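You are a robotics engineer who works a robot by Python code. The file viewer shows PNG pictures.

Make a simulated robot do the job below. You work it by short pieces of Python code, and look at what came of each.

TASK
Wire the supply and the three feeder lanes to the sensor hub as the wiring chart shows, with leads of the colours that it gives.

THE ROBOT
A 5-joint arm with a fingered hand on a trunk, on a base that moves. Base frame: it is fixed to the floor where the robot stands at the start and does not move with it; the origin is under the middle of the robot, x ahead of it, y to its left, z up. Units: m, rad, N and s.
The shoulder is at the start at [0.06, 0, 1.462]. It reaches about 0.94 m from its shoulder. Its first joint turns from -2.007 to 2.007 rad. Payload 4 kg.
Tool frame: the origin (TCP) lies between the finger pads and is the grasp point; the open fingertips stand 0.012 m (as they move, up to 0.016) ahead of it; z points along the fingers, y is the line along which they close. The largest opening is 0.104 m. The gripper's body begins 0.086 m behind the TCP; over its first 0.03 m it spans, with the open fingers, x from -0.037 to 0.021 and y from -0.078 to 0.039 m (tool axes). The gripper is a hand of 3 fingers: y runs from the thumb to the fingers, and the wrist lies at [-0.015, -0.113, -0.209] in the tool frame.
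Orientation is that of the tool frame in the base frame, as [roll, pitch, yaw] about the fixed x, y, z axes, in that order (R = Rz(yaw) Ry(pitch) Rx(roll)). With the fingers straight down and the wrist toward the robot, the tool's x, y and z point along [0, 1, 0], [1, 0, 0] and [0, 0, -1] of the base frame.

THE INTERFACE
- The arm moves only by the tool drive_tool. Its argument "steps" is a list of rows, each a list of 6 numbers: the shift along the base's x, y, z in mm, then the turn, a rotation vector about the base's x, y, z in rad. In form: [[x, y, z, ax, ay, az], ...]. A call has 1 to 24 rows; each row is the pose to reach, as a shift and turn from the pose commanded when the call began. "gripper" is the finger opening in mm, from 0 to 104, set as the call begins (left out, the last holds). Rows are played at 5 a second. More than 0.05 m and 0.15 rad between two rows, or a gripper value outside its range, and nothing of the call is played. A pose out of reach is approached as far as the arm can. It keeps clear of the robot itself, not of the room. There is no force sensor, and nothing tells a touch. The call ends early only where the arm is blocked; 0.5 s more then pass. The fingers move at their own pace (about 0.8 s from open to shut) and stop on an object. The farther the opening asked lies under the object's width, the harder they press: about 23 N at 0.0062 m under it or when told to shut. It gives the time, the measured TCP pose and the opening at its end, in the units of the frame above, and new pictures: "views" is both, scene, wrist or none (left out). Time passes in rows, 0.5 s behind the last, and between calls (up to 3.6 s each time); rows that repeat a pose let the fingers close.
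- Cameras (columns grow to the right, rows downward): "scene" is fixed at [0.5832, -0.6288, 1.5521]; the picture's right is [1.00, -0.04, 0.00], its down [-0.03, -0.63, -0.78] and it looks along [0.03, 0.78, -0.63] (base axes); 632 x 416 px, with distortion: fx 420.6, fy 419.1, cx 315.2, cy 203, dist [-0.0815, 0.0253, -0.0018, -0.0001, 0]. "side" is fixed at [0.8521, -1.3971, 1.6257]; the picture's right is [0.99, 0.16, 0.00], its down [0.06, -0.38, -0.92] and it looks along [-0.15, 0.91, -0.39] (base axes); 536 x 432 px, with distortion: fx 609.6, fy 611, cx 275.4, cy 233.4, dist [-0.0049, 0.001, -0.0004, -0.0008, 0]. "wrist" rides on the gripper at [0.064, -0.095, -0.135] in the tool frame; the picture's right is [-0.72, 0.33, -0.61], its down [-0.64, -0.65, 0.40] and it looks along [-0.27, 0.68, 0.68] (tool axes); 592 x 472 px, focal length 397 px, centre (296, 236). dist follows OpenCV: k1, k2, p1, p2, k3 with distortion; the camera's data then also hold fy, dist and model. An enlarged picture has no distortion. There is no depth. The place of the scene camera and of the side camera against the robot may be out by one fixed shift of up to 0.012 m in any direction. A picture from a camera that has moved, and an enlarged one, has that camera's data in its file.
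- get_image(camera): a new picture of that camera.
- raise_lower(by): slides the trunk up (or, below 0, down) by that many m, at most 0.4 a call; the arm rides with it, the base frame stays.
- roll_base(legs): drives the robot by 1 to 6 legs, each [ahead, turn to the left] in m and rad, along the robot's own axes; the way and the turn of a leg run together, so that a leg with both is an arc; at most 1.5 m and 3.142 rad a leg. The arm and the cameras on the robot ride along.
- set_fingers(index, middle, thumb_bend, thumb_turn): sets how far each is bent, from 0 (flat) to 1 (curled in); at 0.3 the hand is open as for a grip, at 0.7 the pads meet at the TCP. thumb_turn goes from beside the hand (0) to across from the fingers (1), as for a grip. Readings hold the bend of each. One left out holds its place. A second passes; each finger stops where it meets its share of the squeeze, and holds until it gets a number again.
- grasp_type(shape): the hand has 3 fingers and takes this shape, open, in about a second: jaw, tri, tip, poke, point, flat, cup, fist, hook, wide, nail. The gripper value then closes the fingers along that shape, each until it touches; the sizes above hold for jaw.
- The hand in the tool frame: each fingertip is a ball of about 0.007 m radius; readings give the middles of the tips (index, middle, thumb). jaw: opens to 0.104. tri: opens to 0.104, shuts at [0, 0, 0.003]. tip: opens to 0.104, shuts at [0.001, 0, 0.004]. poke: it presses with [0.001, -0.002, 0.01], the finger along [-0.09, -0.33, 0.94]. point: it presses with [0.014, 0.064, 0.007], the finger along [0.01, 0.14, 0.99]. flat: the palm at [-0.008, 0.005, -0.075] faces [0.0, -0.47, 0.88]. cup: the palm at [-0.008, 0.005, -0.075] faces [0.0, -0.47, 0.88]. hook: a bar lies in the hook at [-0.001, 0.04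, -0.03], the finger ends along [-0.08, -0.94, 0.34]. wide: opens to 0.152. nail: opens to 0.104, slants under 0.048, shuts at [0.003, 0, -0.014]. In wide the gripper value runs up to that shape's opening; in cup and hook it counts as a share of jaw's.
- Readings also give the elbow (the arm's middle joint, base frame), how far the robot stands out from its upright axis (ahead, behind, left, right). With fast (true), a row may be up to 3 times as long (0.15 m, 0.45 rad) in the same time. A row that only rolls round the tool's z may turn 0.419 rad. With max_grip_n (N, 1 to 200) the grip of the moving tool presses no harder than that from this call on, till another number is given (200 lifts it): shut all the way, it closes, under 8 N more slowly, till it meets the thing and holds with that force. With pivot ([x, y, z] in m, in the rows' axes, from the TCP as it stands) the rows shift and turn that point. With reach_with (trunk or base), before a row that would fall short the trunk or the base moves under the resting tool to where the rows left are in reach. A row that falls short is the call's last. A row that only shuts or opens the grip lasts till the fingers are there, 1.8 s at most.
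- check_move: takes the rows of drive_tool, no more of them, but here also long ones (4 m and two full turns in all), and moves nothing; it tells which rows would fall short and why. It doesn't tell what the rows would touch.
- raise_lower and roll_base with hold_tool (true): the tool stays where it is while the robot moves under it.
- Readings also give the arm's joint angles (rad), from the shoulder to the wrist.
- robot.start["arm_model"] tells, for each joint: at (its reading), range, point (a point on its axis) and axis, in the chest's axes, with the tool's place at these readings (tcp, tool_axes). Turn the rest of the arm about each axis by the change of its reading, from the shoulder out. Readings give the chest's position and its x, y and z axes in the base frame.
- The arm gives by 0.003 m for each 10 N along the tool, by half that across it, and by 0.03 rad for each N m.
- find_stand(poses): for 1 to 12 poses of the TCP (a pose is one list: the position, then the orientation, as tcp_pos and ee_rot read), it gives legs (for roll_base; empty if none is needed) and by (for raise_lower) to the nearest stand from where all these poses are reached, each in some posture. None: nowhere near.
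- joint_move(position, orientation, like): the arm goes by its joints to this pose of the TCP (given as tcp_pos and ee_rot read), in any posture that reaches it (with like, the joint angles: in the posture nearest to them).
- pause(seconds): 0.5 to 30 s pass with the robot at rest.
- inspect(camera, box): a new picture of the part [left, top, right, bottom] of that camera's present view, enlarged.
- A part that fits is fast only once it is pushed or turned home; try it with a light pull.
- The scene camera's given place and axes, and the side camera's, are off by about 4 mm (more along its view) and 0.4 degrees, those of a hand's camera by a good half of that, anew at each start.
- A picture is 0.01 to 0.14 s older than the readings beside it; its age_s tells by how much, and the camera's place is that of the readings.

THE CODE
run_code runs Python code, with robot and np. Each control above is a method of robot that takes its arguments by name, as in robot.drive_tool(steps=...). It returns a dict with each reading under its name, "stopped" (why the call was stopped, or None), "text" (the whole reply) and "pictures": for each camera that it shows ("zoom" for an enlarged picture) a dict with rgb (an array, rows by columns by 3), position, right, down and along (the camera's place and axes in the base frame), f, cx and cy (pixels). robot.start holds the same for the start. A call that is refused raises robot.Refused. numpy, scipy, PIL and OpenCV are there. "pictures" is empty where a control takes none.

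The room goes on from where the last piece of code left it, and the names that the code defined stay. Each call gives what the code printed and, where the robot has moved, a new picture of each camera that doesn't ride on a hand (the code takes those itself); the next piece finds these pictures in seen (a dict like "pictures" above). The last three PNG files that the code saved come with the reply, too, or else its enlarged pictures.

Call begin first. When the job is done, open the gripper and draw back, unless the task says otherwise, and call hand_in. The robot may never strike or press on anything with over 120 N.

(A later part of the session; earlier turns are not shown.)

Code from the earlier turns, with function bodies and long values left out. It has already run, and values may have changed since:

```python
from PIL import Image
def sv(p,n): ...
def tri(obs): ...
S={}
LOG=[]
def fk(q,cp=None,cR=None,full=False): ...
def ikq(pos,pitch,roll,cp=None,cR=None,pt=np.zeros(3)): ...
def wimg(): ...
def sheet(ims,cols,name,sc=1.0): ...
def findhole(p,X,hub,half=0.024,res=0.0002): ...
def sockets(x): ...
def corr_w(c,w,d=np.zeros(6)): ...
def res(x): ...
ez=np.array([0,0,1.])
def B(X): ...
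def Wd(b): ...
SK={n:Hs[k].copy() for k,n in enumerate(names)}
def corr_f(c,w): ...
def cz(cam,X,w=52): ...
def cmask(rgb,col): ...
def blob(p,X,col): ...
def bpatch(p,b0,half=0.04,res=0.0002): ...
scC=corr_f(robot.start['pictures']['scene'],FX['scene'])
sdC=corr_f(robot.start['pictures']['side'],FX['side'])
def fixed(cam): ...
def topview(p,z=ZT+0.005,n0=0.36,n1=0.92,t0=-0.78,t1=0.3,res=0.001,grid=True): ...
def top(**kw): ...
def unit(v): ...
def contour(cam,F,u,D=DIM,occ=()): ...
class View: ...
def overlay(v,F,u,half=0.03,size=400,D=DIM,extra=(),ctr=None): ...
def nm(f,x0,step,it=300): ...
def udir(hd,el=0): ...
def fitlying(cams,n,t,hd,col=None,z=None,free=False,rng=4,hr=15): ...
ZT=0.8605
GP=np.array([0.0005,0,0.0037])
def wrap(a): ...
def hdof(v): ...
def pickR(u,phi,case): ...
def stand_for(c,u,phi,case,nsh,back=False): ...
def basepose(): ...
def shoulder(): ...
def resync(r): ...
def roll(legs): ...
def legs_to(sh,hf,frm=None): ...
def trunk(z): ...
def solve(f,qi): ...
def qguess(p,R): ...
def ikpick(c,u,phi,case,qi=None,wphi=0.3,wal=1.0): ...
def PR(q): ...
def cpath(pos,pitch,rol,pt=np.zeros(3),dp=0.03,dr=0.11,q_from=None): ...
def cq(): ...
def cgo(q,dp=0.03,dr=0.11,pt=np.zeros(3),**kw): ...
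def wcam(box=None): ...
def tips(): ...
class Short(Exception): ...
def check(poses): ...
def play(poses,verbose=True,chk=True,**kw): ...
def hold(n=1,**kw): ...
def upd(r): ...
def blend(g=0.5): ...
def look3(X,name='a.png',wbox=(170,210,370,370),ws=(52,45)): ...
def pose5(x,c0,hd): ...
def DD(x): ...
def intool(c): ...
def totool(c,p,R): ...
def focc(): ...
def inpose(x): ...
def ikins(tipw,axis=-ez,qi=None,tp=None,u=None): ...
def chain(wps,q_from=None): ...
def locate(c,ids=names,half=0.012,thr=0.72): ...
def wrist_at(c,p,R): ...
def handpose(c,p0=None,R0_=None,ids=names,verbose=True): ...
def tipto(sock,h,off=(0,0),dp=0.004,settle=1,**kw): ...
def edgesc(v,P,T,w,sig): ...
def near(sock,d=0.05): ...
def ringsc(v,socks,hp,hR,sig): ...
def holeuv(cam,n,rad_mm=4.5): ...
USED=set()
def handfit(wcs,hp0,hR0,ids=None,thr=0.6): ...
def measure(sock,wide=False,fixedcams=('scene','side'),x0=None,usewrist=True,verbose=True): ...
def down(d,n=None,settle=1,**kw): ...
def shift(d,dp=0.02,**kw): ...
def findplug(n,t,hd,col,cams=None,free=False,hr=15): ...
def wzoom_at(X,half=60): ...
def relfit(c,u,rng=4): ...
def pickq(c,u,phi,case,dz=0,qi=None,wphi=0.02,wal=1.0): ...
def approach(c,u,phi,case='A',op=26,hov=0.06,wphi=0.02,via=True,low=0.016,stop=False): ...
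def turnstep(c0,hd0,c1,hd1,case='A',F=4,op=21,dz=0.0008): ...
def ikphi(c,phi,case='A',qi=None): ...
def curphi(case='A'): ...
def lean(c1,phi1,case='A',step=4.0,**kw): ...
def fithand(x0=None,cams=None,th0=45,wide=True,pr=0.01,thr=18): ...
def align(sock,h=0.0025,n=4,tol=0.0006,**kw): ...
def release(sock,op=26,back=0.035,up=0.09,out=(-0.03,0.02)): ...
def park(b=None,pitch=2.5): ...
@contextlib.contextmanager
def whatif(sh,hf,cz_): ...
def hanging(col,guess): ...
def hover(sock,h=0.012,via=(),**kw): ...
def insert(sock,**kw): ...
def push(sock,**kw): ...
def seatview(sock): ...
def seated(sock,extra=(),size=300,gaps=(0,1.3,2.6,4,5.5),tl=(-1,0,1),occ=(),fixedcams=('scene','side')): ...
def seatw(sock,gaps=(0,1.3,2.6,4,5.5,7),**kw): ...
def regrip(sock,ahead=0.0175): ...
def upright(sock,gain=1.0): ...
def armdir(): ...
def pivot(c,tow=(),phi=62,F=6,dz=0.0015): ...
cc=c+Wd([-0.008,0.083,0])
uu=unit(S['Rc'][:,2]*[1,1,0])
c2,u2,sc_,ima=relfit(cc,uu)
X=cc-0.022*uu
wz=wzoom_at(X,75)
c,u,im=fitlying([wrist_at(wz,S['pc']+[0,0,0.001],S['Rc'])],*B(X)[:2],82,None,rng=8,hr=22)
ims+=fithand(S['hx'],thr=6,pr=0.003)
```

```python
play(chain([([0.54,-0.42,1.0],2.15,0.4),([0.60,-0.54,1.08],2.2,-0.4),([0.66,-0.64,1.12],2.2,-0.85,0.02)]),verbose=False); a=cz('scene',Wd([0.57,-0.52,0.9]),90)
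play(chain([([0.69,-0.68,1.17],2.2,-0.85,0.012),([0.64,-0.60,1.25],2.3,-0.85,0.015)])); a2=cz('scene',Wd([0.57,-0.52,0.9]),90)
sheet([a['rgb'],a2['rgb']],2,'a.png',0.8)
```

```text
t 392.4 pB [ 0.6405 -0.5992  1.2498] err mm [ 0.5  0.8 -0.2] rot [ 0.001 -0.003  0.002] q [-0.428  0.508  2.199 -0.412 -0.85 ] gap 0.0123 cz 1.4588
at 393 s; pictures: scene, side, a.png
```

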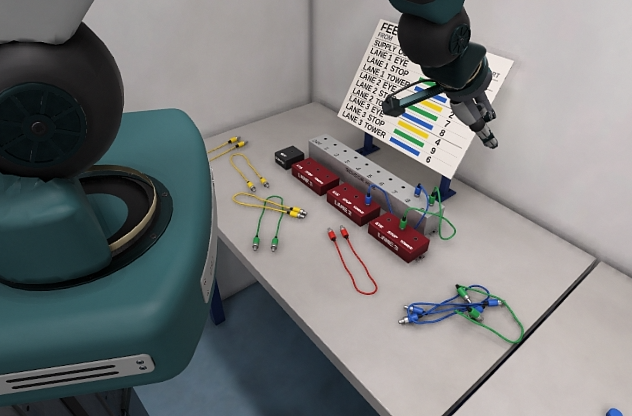

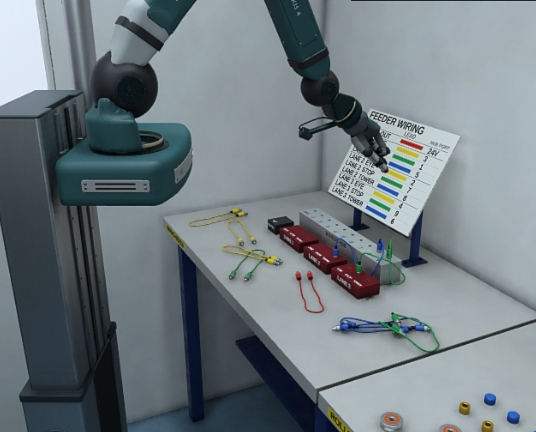

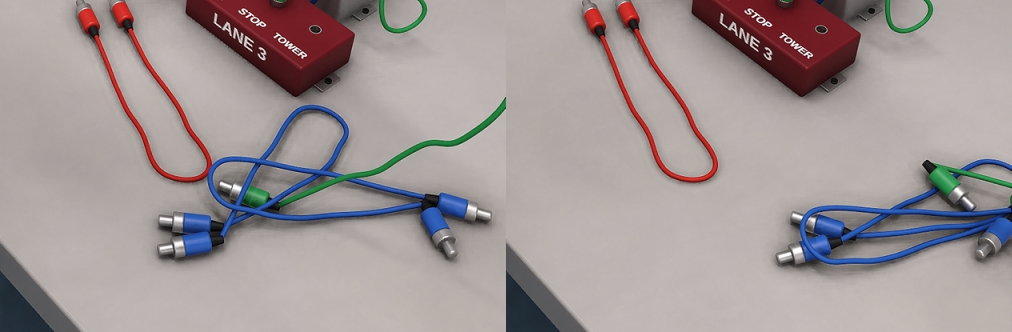

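```python
print(tips(),S['r']['bend'],S['gap'])
for l in LOG[-9:]: print(l['time_s'],l['finger_gap'],l['fingertips'][0],l['fingertips'][2],l['bend'])
resync(robot.grasp_type(shape='tip')); hold(2,gripper=30); print(tips(),S['gap'])
X=Wd([0.63,-0.66,0.865]); z=cz('scene',X,85); sv(z,'b.png')
Image.fromarray(topview(z,n0=0.48,n1=0.80,t0=-0.82,t1=-0.48,res=0.0005)).save('a.png')
```

```text
[[ 0.0026  0.0028  0.001 ]
 [-0.0078 -0.0015 -0.0587]
 [-0.003  -0.0038 -0.0012]] [0.72, 1.0, 0.67, 1.0] 0.0123
376.8 0.0235 [0.0016, 0.011, 0.0008] [0.0021, -0.0094, -0.0002] [0.7, 0.95, 0.62, 1.0]
378.7 0.0288 [0.0011, 0.0156, 0.0013] [0.001, -0.0138, 0.0003] [0.65, 0.97, 0.6, 1.0]
380.0 0.0306 [0.0011, 0.022, 0.0046] [-0.0006, -0.0217, 0.0032] [0.58, 0.93, 0.59, 1.0]
380.8 0.0318 [0.0011, 0.022, 0.0046] [0.0, -0.0226, 0.0025] [0.58, 0.93, 0.58, 1.0]
381.6 0.0322 [0.0011, 0.022, 0.0046] [0.0014, -0.0227, 0.0028] [0.58, 0.93, 0.58, 1.0]
382.9 0.0212 [0.0004, 0.0108, 0.0026] [0.0019, -0.0121, 0.0005] [0.69, 1.0, 0.63, 1.0]
384.0 0.017 [0.0009, 0.0126, 0.0029] [0.0019, -0.0135, 0.0015] [0.67, 1.0, 0.64, 1.0]
388.6 0.0167 [0.0009, 0.0126, 0.0029] [0.0023, -0.012, 0.0014] [0.67, 1.0, 0.65, 1.0]
392.4 0.0123 [0.0026, 0.0028, 0.001] [-0.003, -0.0038, -0.0012] [0.72, 1.0, 0.67, 1.0]
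[[-0.0003  0.0194  0.0039]
 [-0.0089 -0.0037 -0.0475]
 [ 0.0003 -0.0213  0.0031]] 0.0291
at 396 s; pictures: scene, side, b.png, a.png
```

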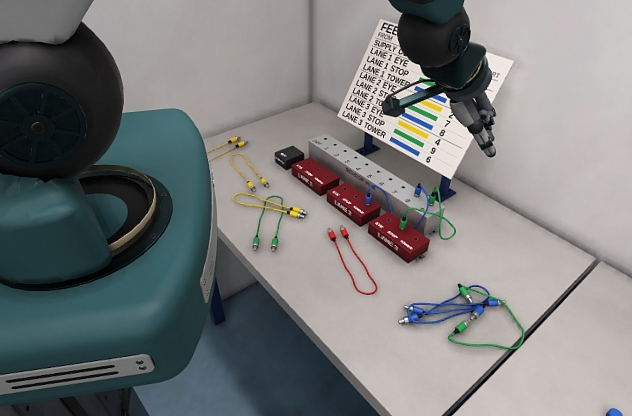

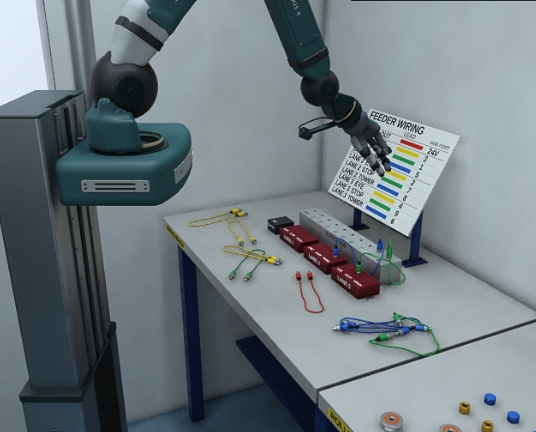

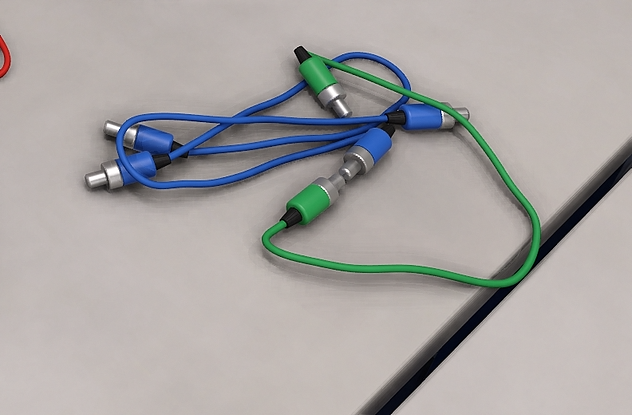

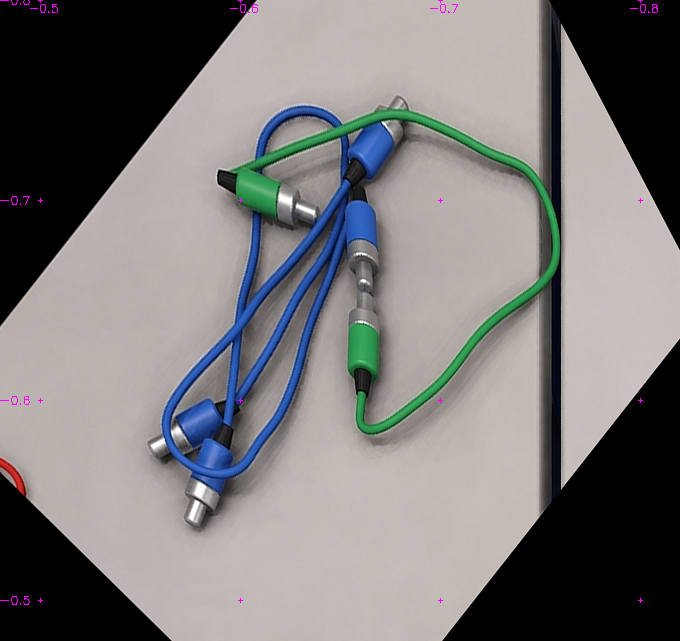

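```python
def fresh(op=30):
    r=upd(robot.grasp_type(shape='tip')); hold(2,gripper=op,max_grip_n=30)
def grab(th0,F=30):
    hold(4,gripper=0,max_grip_n=F); t_=tips(); print('grip gap',S['gap'],np.round(t_[[0,2]]*1000,1).tolist(),S['r']['bend'])
    im=fithand(th0=th0,thr=6); assert 0.003<S['gap']<0.0135 and t_[0,1]-t_[2,1]>0.017,'odd grip'; return im
park([0.55,-0.35,1.2])
c,u,im=findplug(0.625,-0.662,0,'g')
sh=stand_for(c,u,50,'A',0.12); roll(legs_to(sh,-50)); S['bias']=np.array([0,0,0.001]); fresh()
c,u,im2=approach(c,u,50,op=26)
sheet(im+[im2,cz('scene',c,52)['rgb'][27:387,100:530]],4,'a.png',0.8)
```

```text
plug centre [ 0.6241 -0.6611  0.868 ] hd -1.8 el 0.0 score 0.51
armdir -46.3 wrist [ 0.4546 -0.5423  0.9929] L 0.484 shoulder [ 0.12  -0.192]
base [ 0.08   -0.1429] hd -49.1 shoulder [ 0.121  -0.1886  1.4591]
{'poserr': 0.0, 'hderr': -0.0, 'alpha': 0.0, 'phi': 49.4}
 wrist sees offset [ 0.3 -0.8  0.1] score 0.37
t 416.3 pB [ 0.621  -0.6635  0.8703] err mm [-0.3 -1.7  1. ] rot [-0.004 -0.004 -0.002] q [-0.045  1.953  0.735 -0.571  1.087] gap 0.0269 cz 1.4584
{'poserr': 0.0, 'hderr': -0.0, 'alpha': 0.0, 'phi': 49.2} gap 0.0269
at 416 s; pictures: scene, side, a.png
```

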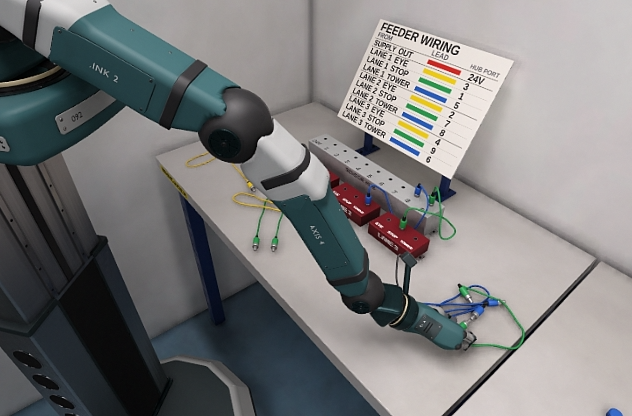

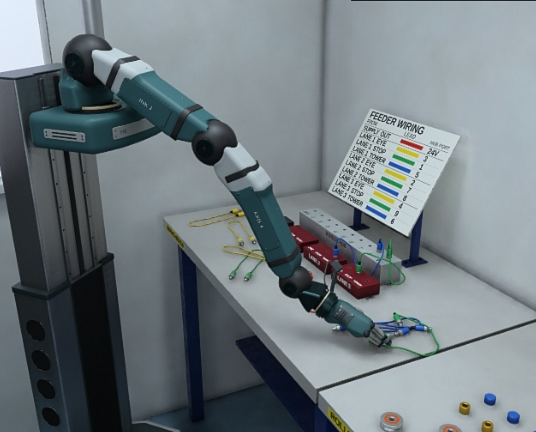

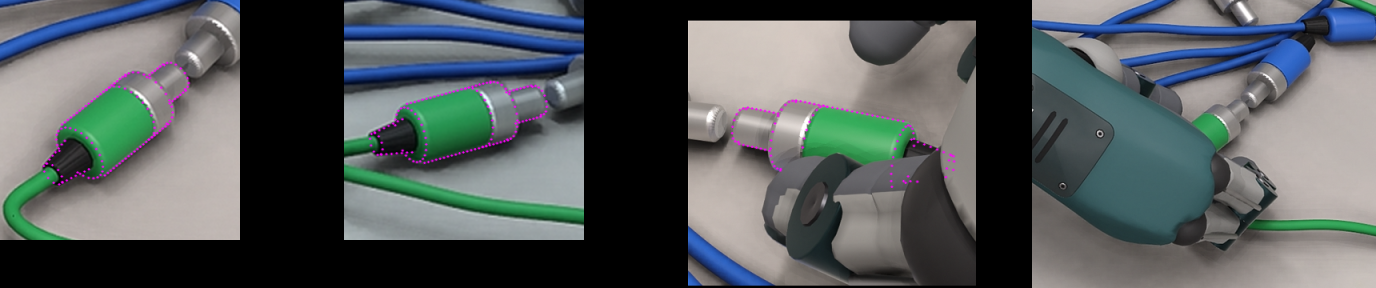

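```python
shift([0,0,-0.0007],verbose=False); ims=grab(41)
pi_,ro_=PR(cq())
play(chain([([0.615,-0.662,0.92],pi_,ro_,0.015),([0.64,-0.64,1.02],2.15,0.2),([0.68,-0.60,1.12],2.2,-0.7),([0.685,-0.58,1.25],2.3,-0.85,0.015)]))
ims+=fithand(S['hx'],thr=9); sheet(ims+[cz('scene',Wd([0.68,-0.62,0.9]),70)['rgb'][40:370]],3,'a.png',0.9)
```

```text
grip gap 0.0102 [[0.1, 11.0, 4.3], [1.9, -11.7, 1.8]] [0.67, 0.95, 0.67, 1.0]
in hand: ahead 15.3 side 0.5 y -1.1 theta 38.7 yaw 1.6 score 0.38 gap 0.0102
t 425.6 pB [ 0.6832 -0.5806  1.2506] err mm [-1.8 -0.6  0.6] rot [-0.002 -0.001 -0.002] q [-0.276  0.792  1.614 -0.11  -0.852] gap 0.0087 cz 1.4591
in hand: ahead 15.6 side -0.0 y -1.1 theta 37.7 yaw 0.9 score 0.35 gap 0.0087
at 430 s; pictures: scene, side, a.png
```

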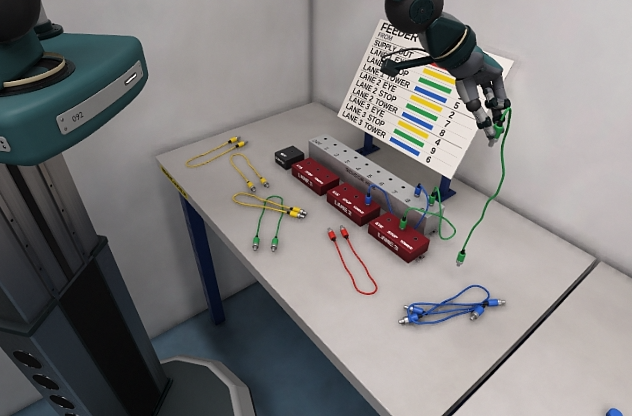

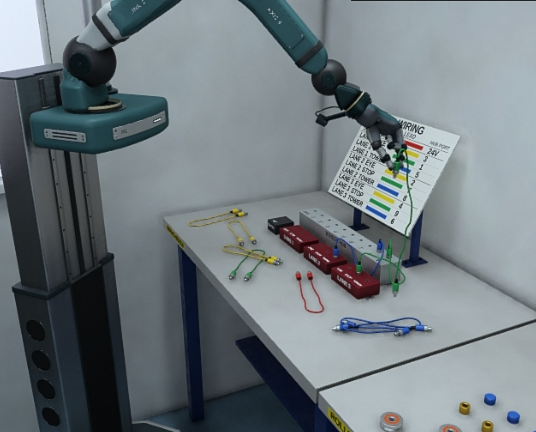

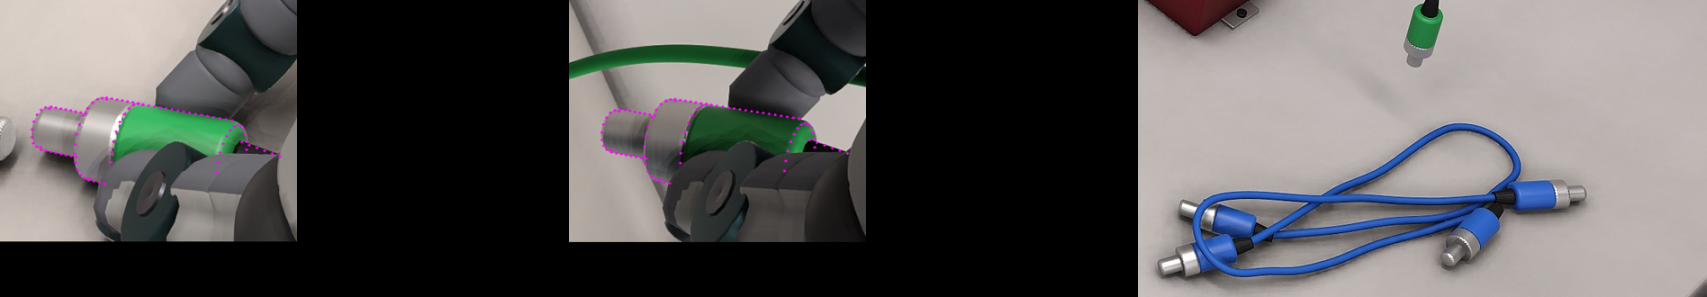

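```python
X,e=tri([(scC,(461,258)),(sdC,(396,288))]); print(B(X-S['pc']),e)
play(chain([([0.56,-0.50,1.26],2.45,-0.85,0.02),([0.525,-0.23,1.26],2.65,-0.85,0.015)]),verbose=False); hold(6)
X,cs=hanging('g',S['pc']+Wd([0.02,-0.03,-0.33]))
hz=np.clip(X[2]-0.029-ZT,0,0.06); z0=1.26-hz
play(chain([([0.52,-0.225,z0-0.003],2.65,-0.85,0.008),([0.51,-0.26,z0-0.035],2.7,-0.85,0.01),([0.555,-0.35,1.08],2.55,-0.85,0.02)]),verbose=False)
a=cz('scene',Wd([0.56,-0.3,0.9]),80)
im=hover('2S',via=[([0.67,-0.30,1.04],2.15,-0.85)]); sheet(im,3,'a.png',0.8); sheet([a['rgb'],cz('scene',Wd([0.62,-0.27,0.9]),80)['rgb']],2,'b.png',0.8)
```

```text
[ 0.0358  0.0074 -0.3184] [0.43, 0.43]
hanging plug [ 0.4778 -0.2331  0.8712] [0.9, 0.9] tcp [ 0.525 -0.23   1.26 ]
in hand: ahead 15.8 side -1.1 y -1.4 theta 36.4 yaw 0.3 score 0.38 gap 0.0086
 holes 8 [('2E', 0.74, 0.13), ('2S', 0.7, 0.14), ('2E', 0.8, 0.06), ('2S', 0.76, 0.09)] sd [0.24 0.11 0.21]
ahead 14.9 side -1.2 y -1.9 th 39.1 yaw -1.2 scores [0.25 0.3  0.32] hand-cmd [ 2.2  0.8 -0.4] | TIP [ 0.78  1.47 10.36] tilt [-2.8  1.5] gap 0.0101
at 449 s; pictures: scene, side, a.png, b.png
```

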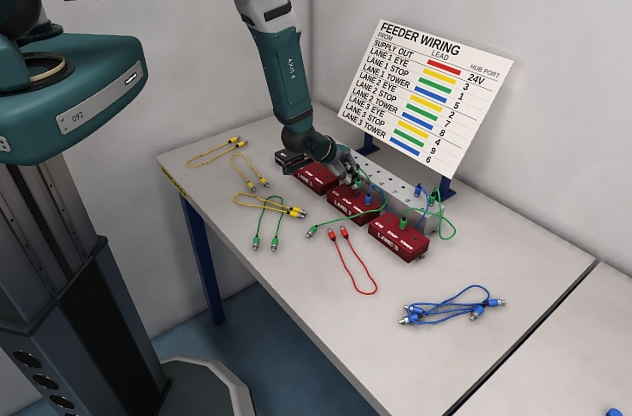

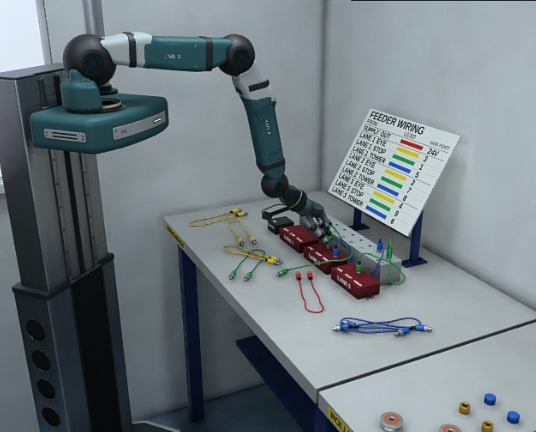

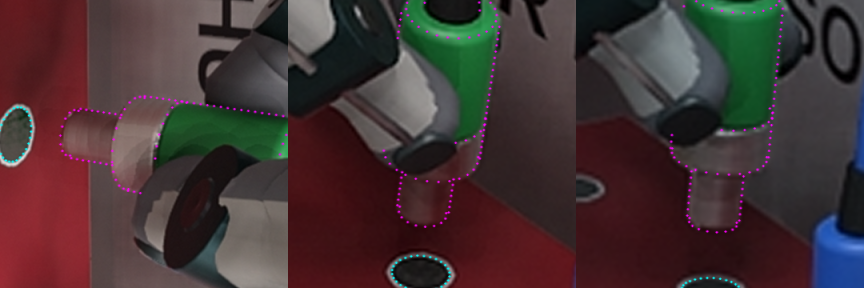

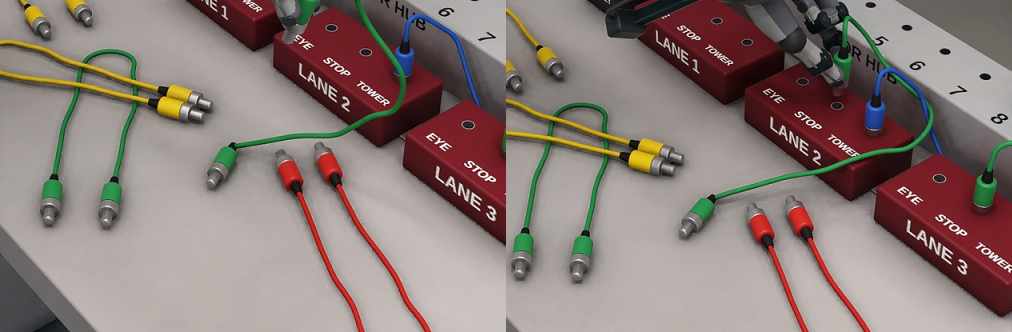

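```python
def push(sock,**kw):
    h=S['tw'][2]-SK[sock][2]; l0=S['p'][2]-S['pc'][2]; S['bias']=S['hp']-S['p']; b0=S['nb'].copy()
    down(h+0.0075,verbose=False); im=seatw(sock,gaps=(4,5.3,6.6,8,9.5,11.4),**kw)
    if S['sgap']>9.3:
        print('NOT ENTERED'); down(-0.0105); S['bias']=b0; return False,im
    upright(sock,0.7); shift(-0.007*ez-0.0012*armdir(),dp=0.002,verbose=False); hold(1); im=seatw(sock,**kw); tot=0.0145
    while tot<0.0235:
        upright(sock,0.9); d=min(0.004,max(S['sgap']*1e-3+0.001,0.0018)); last=S['sgap']<0.6
        shift(-d*ez-0.15*d*armdir(),dp=0.002,verbose=False); hold(1); tot+=d; im=seatw(sock,**kw)
        if last or (S['sgap']<0.25 and tot>0.0195): break
    lag=S['p'][2]-S['pc'][2]-l0; print('lag %.1f total %.1f'%(lag*1000,tot*1000))
    d=max(lag-0.001,0.001); shift(d*ez+0.25*d*armdir(),dp=0.003,verbose=False); S['bias']=b0
    return S['sgap']<0.6,im
ok,im=insert('2S'); sheet(im,6 if len(im)==6 else 3,'b.png',0.7)
if ok:
    release('2S'); park([0.5,0.0,1.2]); seated('2S'); Image.fromarray(top(n0=0.4,t0=-0.7,t1=0.0)).save('a.png')
```

```text
holes 6 [('2E', 0.71, 0.13), ('2E', 0.72, 0.04)] sd [0.36 0.11 0.26]
ahead 14.9 side -1.2 y -1.9 th 38.9 yaw -1.0 scores [0.26 0.29 0.25] hand-cmd [2.6 1.1 0.1] | TIP [0.68 0.33 2.95] tilt [0.4 0.1] gap 0.0101
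 holes 6 [('2E', 0.68, 0.16), ('2E', 0.68, 0.04)] sd [0.36 0.12 0.28]
ahead 14.9 side -1.2 y -1.9 th 39.0 yaw -0.4 scores [0.26 0.3  0.26] hand-cmd [2.7 0.8 0.2] | TIP [ 0.42 -0.09  2.73] tilt [0.7 0.5] gap 0.0101
2S collar gap mm 6.16 tilt -2.5 -2.1 off -0.1 -0.2 score 0.23
 holes 6 hand-cmd [2.8 1.7 1.4] tips [[0.8, 12.2, 4.0], [-0.1, -9.9, 2.1]]
2S collar gap mm 4.31 tilt -2.3 -2.2 off 0.1 0.1 score 0.23
 holes 6 hand-cmd [3.8 2.4 5.4] tips [[0.3, 12.1, 3.0], [-1.2, -9.4, 1.8]]
2S collar gap mm 0.51 tilt 0.6 -2.2 off 0.0 0.1 score 0.23
 holes 6 hand-cmd [4.7 2.9 5.7] tips [[0.2, 12.4, 3.7], [-0.5, -8.6, 1.1]]
2S collar gap mm -0.01 tilt -0.6 -1.6 off 0.1 0.0 score 0.21
 holes 7 hand-cmd [6.5 3.2 6.2] tips [[0.6, 12.8, 4.1], [-0.9, -9.8, 3.0]]
lag 6.8 total 20.3
inserted True
2S collar gap mm 0.86 tilt 1.1 2.3 off 0.1 0.2 score 0.39
at 465 s; pictures: scene, side, b.png, a.png
```

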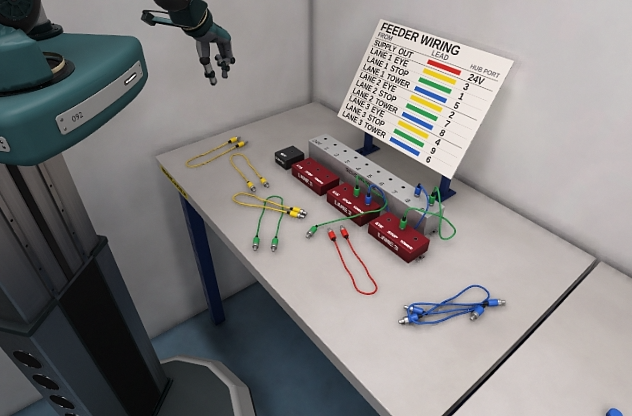

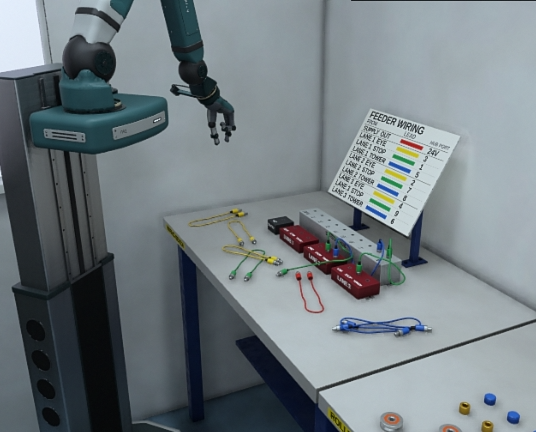

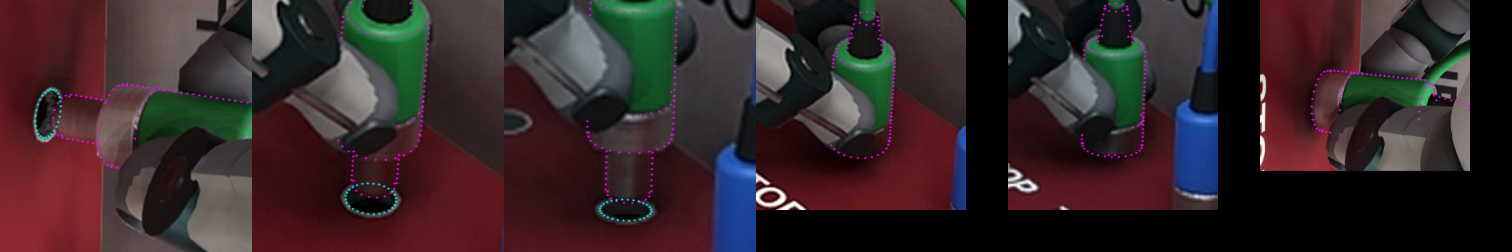

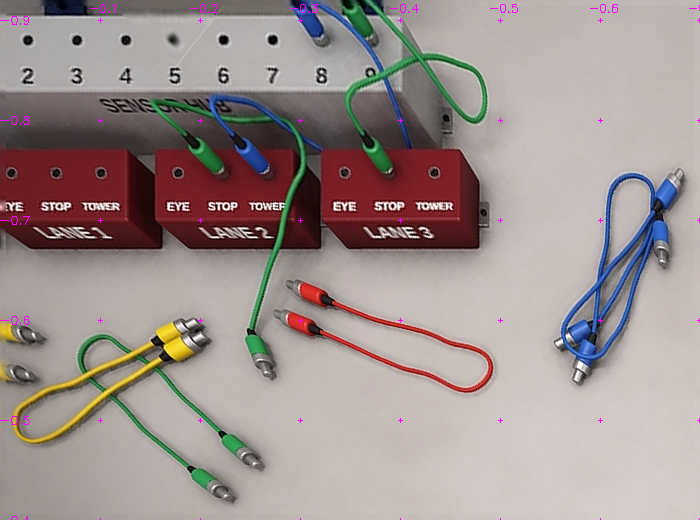

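```python
HS=np.array([(0,.013,.004,.007),(0,.024,-.008,.008),(.002,.038,-.025,.009),(.004,.035,-.05,.009),(.006,.031,-.072,.011),(-.011,.03,-.027,.009),(-.01,.006,-.033,.008),(-.009,-.003,-.057,.007),(-.012,.031,-.072,.011),(0,-.013,.003,.007),(0,-.023,-.017,.009),(0,-.029,-.032,.009),(0,-.035,-.047,.011),(0,-.032,-.075,.017),(-.005,.02,-.088,.025),(-.01,-.03,-.115,.03),(-.015,-.055,-.135,.03),(-.015,-.071,-.153,.042),(-.015,-.09,-.178,.042),(-.015,-.1135,-.209,.042),(.064,-.095,-.135,.018),(.04,-.085,-.145,.01)])
HN='itip idip ipip imid imcp mpip mdip mtip mmcp ttip tip_ tmid tmcp tbase palm1 palm2 palm3 fl1 fl2 wrist cam brk'.split()
BOX=[((0.772,-0.44,0.86),(0.838,0.023,0.9262),'hub')]+[((0.675,SKb-0.068,0.86),(0.745,SKb+0.068,0.8973),'lane') for SKb in (-0.0884,-0.2484,-0.4084)]+[((0.675,0.01,0.86),(0.745,0.065,0.8975),'supply')]
def clear(p,R,skip=(),n=3,op=0.0):
    H_=HS.copy(); H_[:3,1]+=op*np.array([1,.8,.5]); H_[9:12,1]-=op*np.array([1,.8,.6]); C=B(p+H_[:,:3]@R.T); r=H_[:,3]; out=[]
    for lo,hi,nm_ in BOX:
        d=np.linalg.norm(np.maximum(np.maximum(np.array(lo)-C,C-np.array(hi)),0),axis=1)-r; i=d.argmin(); out.append((d[i],HN[i],nm_))
    for s_ in USED-set(skip):
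        b=B(SK[s_]); rad=np.hypot(*(C[:,:2]-b[:2]).T); z=C[:,2]-b[2]
        d=np.minimum(np.hypot(np.maximum(rad-.0075,0),np.maximum(z-.0275,0)),np.hypot(np.maximum(rad-.0035,0),np.maximum(z-.038,0)))-r; i=d.argmin(); out.append((d[i],HN[i],s_))
    nrm=unit([-0.264,0,0.136]); e=np.array([0.873,0,0.98]); al=unit([0.136,0,0.264]); s2=np.clip((C-e)@al,0,0.297); Q=e+s2[:,None]*al; Q[:,1]=np.clip(C[:,1],-0.42,0.0); d=np.linalg.norm(C-Q,axis=1)-r; i=d.argmin(); out.append((d[i],HN[i],'chart'))
    return [(round(d*1000),a,b) for d,a,b in sorted(out)[:n]]
c,u,im=findplug(0.565,-0.26,-160,'g'); sheet(im,2,'a.png',0.7)
for ph in (25,33,40,48):
    R=pickR(u,ph,'A'); sh=stand_for(c,u,ph,'A',0.17,back=True); print(ph,clear(c-R@GP,R,op=0.007))
    with whatif(sh,-35,1.28): q,info=ikpick(c,u,ph,'A',wphi=0.02); print('   ',q,info)
```

```text
plug centre [ 0.5722 -0.2563  0.868 ] hd -158.7 el 0.0 score 0.54
armdir -39.4 wrist [ 0.7104 -0.3241  1.0544] L 0.699 shoulder [0.17   0.1193]
25 [(40, 'fl1', '2T'), (51, 'fl1', '2S'), (52, 'palm2', 'lane')]
    [ 0.0765  1.7577  0.2147  1.7739 -2.5003] {'poserr': 0.05, 'hderr': 0.5, 'alpha': -7.5, 'phi': 20.2}
armdir -32.8 wrist [ 0.7337 -0.3151  1.0381] L 0.671 shoulder [0.17   0.0481]
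33 [(21, 'fl1', '2T'), (31, 'fl1', '2S'), (39, 'palm2', 'lane')]
    [-0.0388  1.7983  0.2147  1.8995 -2.3258] {'poserr': 0.02, 'hderr': 0.3, 'alpha': -2.9, 'phi': 30.6}
armdir -28.2 wrist [ 0.7521 -0.3079  1.0211] L 0.660 shoulder [0.17   0.0041]
40 [(4, 'fl1', '2T'), (13, 'fl1', '2S'), (26, 'palm2', 'lane')]
    [-0.1193  1.8264  0.2147  1.9609 -2.1999] {'poserr': 0.01, 'hderr': 0.2, 'alpha': -2.1, 'phi': 37.8}
armdir -24.0 wrist [ 0.7706 -0.3006  0.9989] L 0.658 shoulder [ 0.17   -0.0326]
48 [(-13, 'fl1', '2T'), (-6, 'fl1', '2S'), (12, 'palm2', 'lane')]
    [-0.1915  1.838   0.2382  1.99   -2.0814] {'poserr': 0.02, 'hderr': 0.4, 'alpha': -2.9, 'phi': 44.2}
at 465 s; pictures: a.png
```

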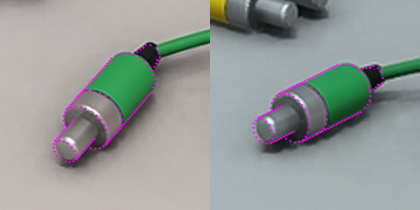

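```python
def swing(c,u,hd1,r=0.033,phi=0):
    """push the plug's collar round its cord end with the poke finger"""
    piv=c-0.0195*u; hd0=hdof(u); d=np.degrees(wrap(np.radians(hd1-hd0))); sg=np.sign(d); off=np.degrees(np.arcsin(0.0145/np.hypot(r,0.0145))); R_=np.hypot(r,0.0145)
    upd(robot.grasp_type(shape='poke')); pt=np.array(tips()[0]); zb=ZT+0.0095-S['bias'][2]
    angs=np.r_[hd0-sg*(off+16),np.arange(hd0-sg*(off+8),hd0+d-sg*off,sg*8),hd0+d-sg*off]; pts=[piv*[1,1,0]+R_*udir(a)+[0,0,zb] for a in angs]
    P=cpath(pts[0]+[0,0,0.07],2.6,0,pt=pt); play(P,verbose=False); blend(); play(cpath(pts[0]+[0,0,0.02],2.6,0,pt=pt,dp=0.015),verbose=False); blend()
    P=[]
    for p in [pts[0]+[0,0,0.01]]+pts+[pts[-1]-sg*0.003*udir(angs[-1]+90),pts[-1]-sg*0.003*udir(angs[-1]+90)+[0,0,0.02],pts[-1]+[0,0,0.05]]:
        q,ok=ikq(p,2.6,0,pt=pt); assert ok; P.append(fk(q))
    play(P,verbose=False); return piv+0.0195*udir(hd1)
roll(legs_to([0.12,-0.46],-30)); S['bias']=np.array([0,0,0.001])
c1=swing(c,u,122); shift(Wd([0.0,0.04,0.07]),verbose=False); fresh()
z=cz('scene',c1,52); sheet([z['rgb'],wzoom_at(c1,120)['rgb']],2,'a.png',0.8); print(B(c1))
```

```text
base [ 0.0692 -0.431 ] hd -29.3 shoulder [ 0.1232 -0.4585  1.4594]
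[ 0.58   -0.2327  0.868 ]
at 485 s; pictures: scene, side, a.png
```

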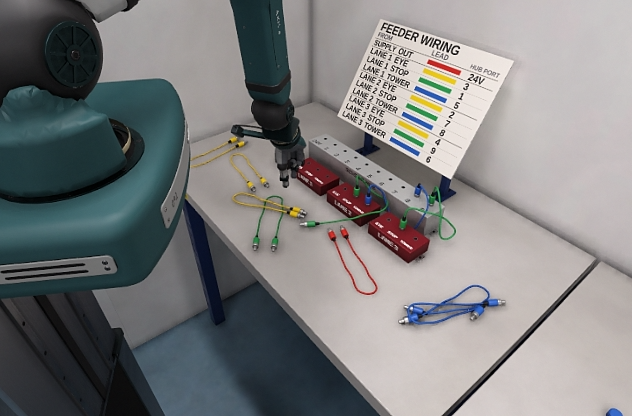

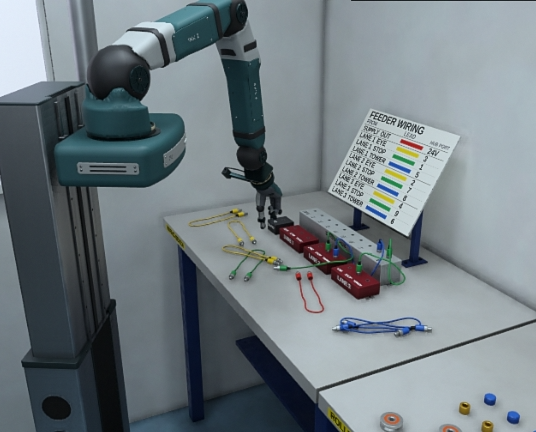

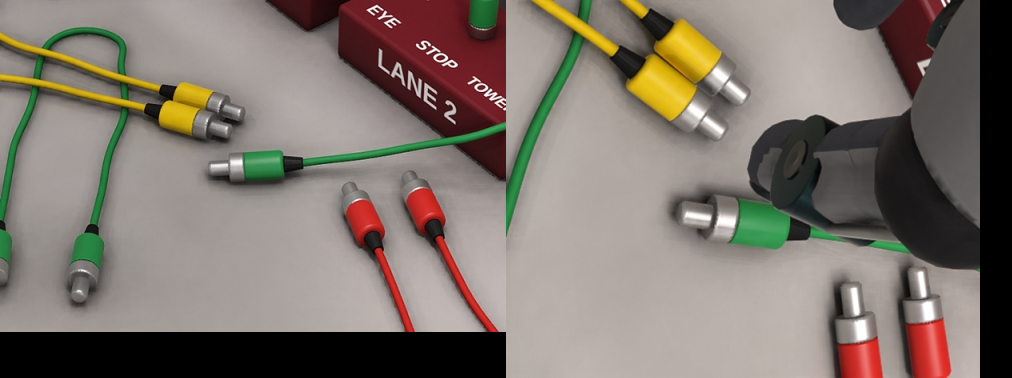

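```python
c,u,im=findplug(0.575,-0.235,145,'g')
c,u,im2=approach(c,u,-22,op=26)
ims=pivot(c,tow=[((-0.018,-0.005),15),((-0.005,-0.008),60)],phi=60); shift([0,0,0.04],dp=0.015,verbose=False)
sheet(im+[im2]+ims,5,'b.png',0.7)
assert 30<S['hx'][3]*3<56 and 0.003<S['gap']<0.0135
im=hover('7',via=[([0.63,-0.27,1.01],2.1,0.4),([0.72,-0.32,1.10],2.1,-0.4),([0.79,-0.325,1.07],2.1,-0.9)])
sheet(im+[cz('scene',Wd([0.77,-0.33,0.95]),70)['rgb'][27:387,100:530]],4,'a.png',0.85)
```

```text
plug centre [ 0.5813 -0.2384  0.868 ] hd 144.3 el 0.0 score 0.41
{'poserr': 0.0, 'hderr': -0.0, 'alpha': -0.0, 'phi': -23.2}
 wrist sees offset [0.7 0.2 1. ] score 0.53
t 490.0 pB [ 0.5809 -0.2372  0.8726] err mm [-0.2  0.4  1.7] rot [0.001 0.001 0.001] q [-0.983  1.564  1.585 -0.763 -0.641] gap 0.0249 cz 1.4587
{'poserr': 0.0, 'hderr': -0.0, 'alpha': -0.0, 'phi': -24.3} gap 0.0249
in hand: ahead 16.5 side -1.2 y -0.8 theta 111.1 yaw 0.5 score 0.49 gap 0.0102
[ 0.0011  0.0115  0.0029  0.0008 -0.0133  0.0033]
[ 0.0011  0.0102  0.0041  0.0009 -0.0136  0.0026]
in hand: ahead 17.1 side -0.3 y -1.7 theta 39.9 yaw -13.4 score 0.37 gap 0.0083
[ 0.0019  0.0082  0.0032  0.0012 -0.0124  0.002 ]
in hand: ahead 16.9 side 0.7 y -1.3 theta 44.2 yaw -10.7 score 0.37 gap 0.0071
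 holes 5 [('7', 0.95, 0.13), ('6', 0.99, 0.02), ('7', 0.96, 0.11)] sd [0.45 0.13 0.21]
ahead 16.3 side 1.4 y -2.3 th 45.3 yaw -10.4 scores [0.34 0.18 0.23] hand-cmd [2.5 1.8 0.6] | TIP [ 1.31  2.08 12.45] tilt [-0.5  0.9] gap 0.0082
at 506 s; pictures: scene, side, b.png, a.png
```

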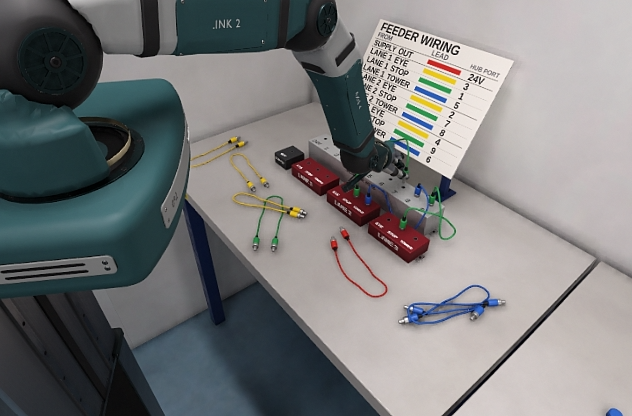

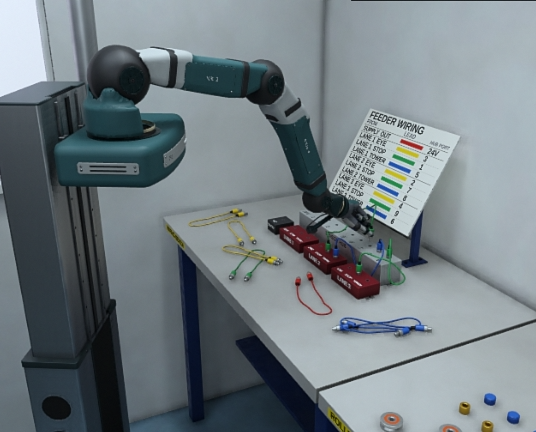

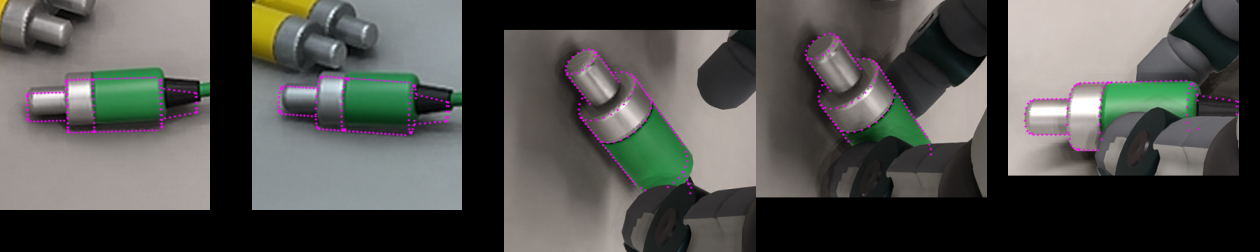

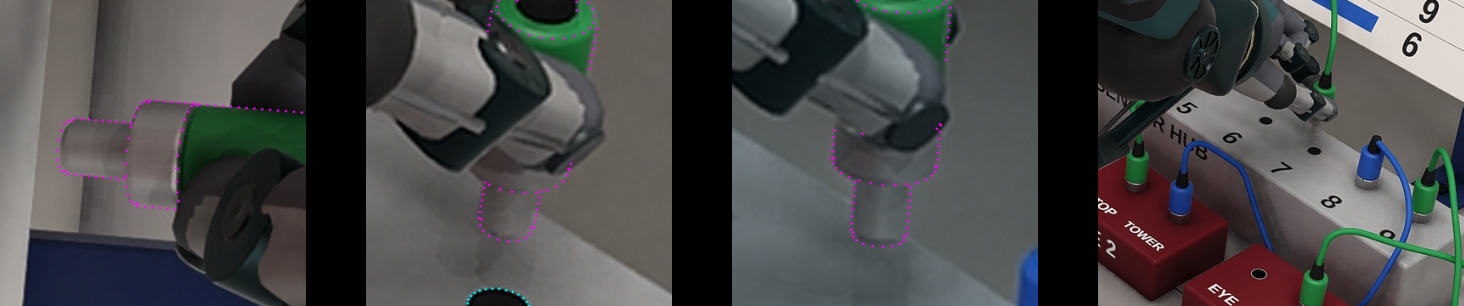

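```python
X=Wd([0.76,-0.29,1.0]); sheet([cz('scene',X,62)['rgb'],cz('side',X,50)['rgb']],2,'a.png'); sv(wcam(),'b.png')
```

```text
at 506 s; pictures: a.png, b.png
```

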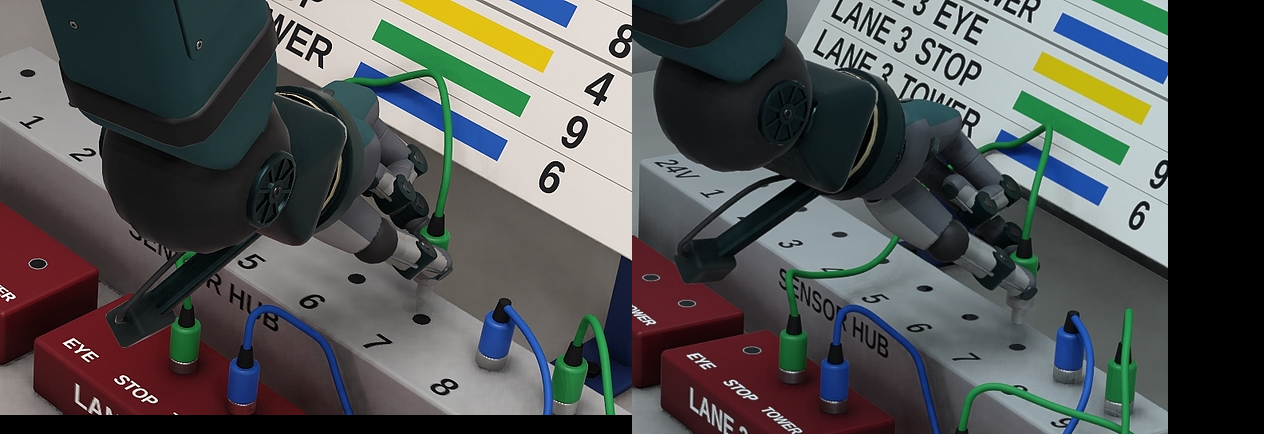

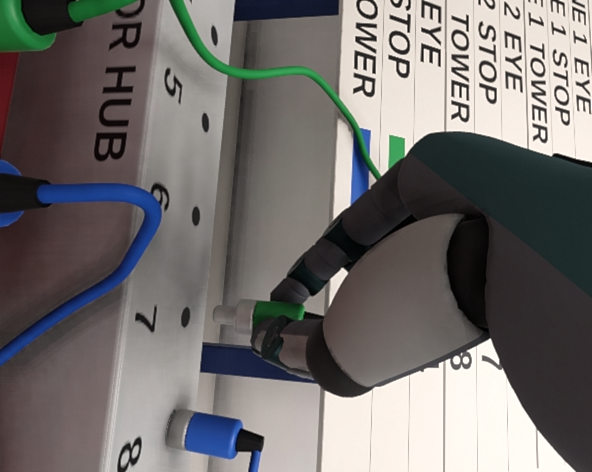

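```python
play(chain([([0.79,-0.32,1.07],2.1,-0.9),([0.68,-0.28,1.09],2.15,-0.3),([0.61,-0.22,1.07],2.2,0.0),([0.65,-0.13,1.06],2.2,-0.2),([0.75,-0.16,1.07],2.15,-0.6)]),verbose=False)
X=Wd([0.76,-0.25,1.0]); a=cz('side',X,60)
im=hover('7',via=[([0.80,-0.25,1.06],2.1,-0.9)])
sheet([a['rgb'],cz('side',X,60)['rgb'],cz('scene',X,70)['rgb'][:,100:550]],3,'a.png',0.9)
```

```text
in hand: ahead 17.1 side 0.4 y -1.3 theta 44.3 yaw -4.5 score 0.38 gap 0.0075
 holes 5 [('7', 0.94, 0.15), ('6', 0.98, 0.03), ('7', 0.95, 0.05)] sd [0.35 0.11 0.19]
ahead 16.9 side 1.3 y -1.7 th 44.7 yaw -10.0 scores [0.34 0.15 0.24] hand-cmd [1.9 1.8 0.8] | TIP [-0.61 -0.43 12.25] tilt [-3.5 -4.1] gap 0.0074
at 514 s; pictures: scene, side, a.png
```

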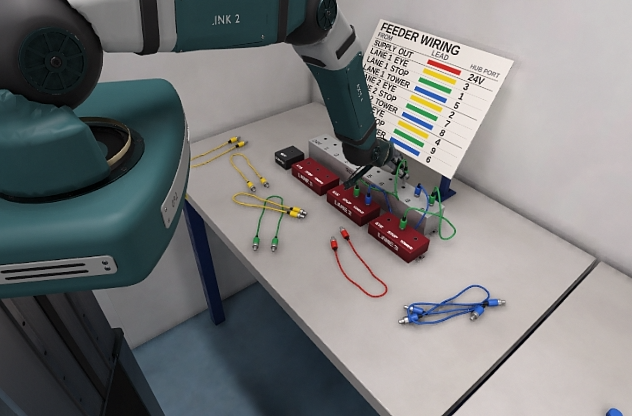

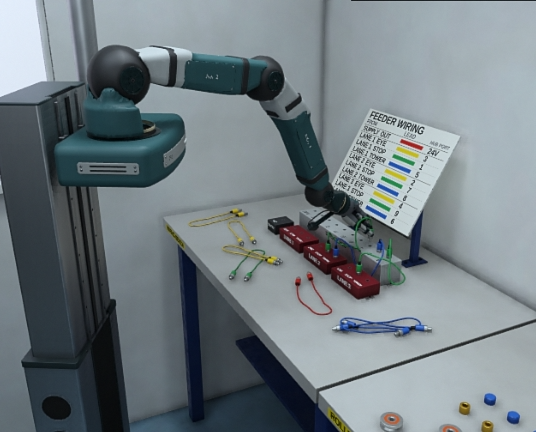

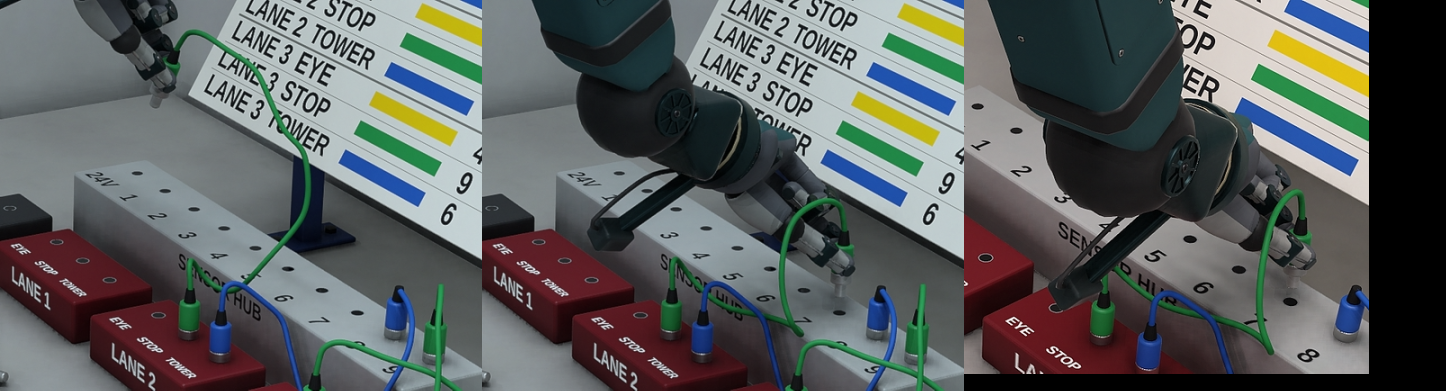

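```python
ok,im=insert('7'); sheet(im,6 if len(im)==6 else 3,'b.png',0.7)
if ok:
    release('7'); park([0.55,-0.1,1.2]); seated('7'); X=Wd([0.77,-0.34,0.94]); sheet([cz('scene',X,70)['rgb'],cz('scene',Wd([0.65,-0.63,0.87]),70)['rgb']],2,'a.png')
```

```text
holes 5 [('7', 0.85, 0.04), ('6', 0.98, 0.01), ('7', 0.81, 0.3)] sd [0.34 0.1  0.15]
ahead 16.8 side 1.7 y -1.8 th 44.7 yaw -9.0 scores [0.37 0.19 0.21] hand-cmd [1.8 1.5 1. ] | TIP [-0.17  0.15  2.86] tilt [0.6 0.6] gap 0.0074
7 collar gap mm 6.48 tilt -0.7 -2.8 off 0.1 -0.4 score 0.21
 holes 2 hand-cmd [2.2 1.8 2.6] tips [[1.1, 8.6, 3.8], [-0.4, -10.7, 1.9]]
7 collar gap mm 4.56 tilt -0.7 -0.5 off 0.1 -0.4 score 0.22
 holes 2 hand-cmd [3.1 1.7 7. ] tips [[1.1, 8.6, 3.8], [-1.3, -8.7, 1.3]]
7 collar gap mm 0.03 tilt 1.5 -1.3 off -0.3 -0.1 score 0.21
 holes 2 hand-cmd [3.2 2.5 6.7] tips [[1.1, 8.6, 3.8], [-0.7, -9.4, 2.3]]
7 collar gap mm -0.06 tilt 0.6 -0.1 off -0.0 0.1 score 0.20
 holes 2 hand-cmd [4.4 3.  7.7] tips [[1.1, 8.6, 3.8], [-0.7, -9.4, 2.3]]
lag 5.8 total 20.3
inserted True
7 collar gap mm -0.15 tilt 0.1 0.1 off 0.0 0.1 score 0.46
at 530 s; pictures: scene, side, b.png, a.png
```

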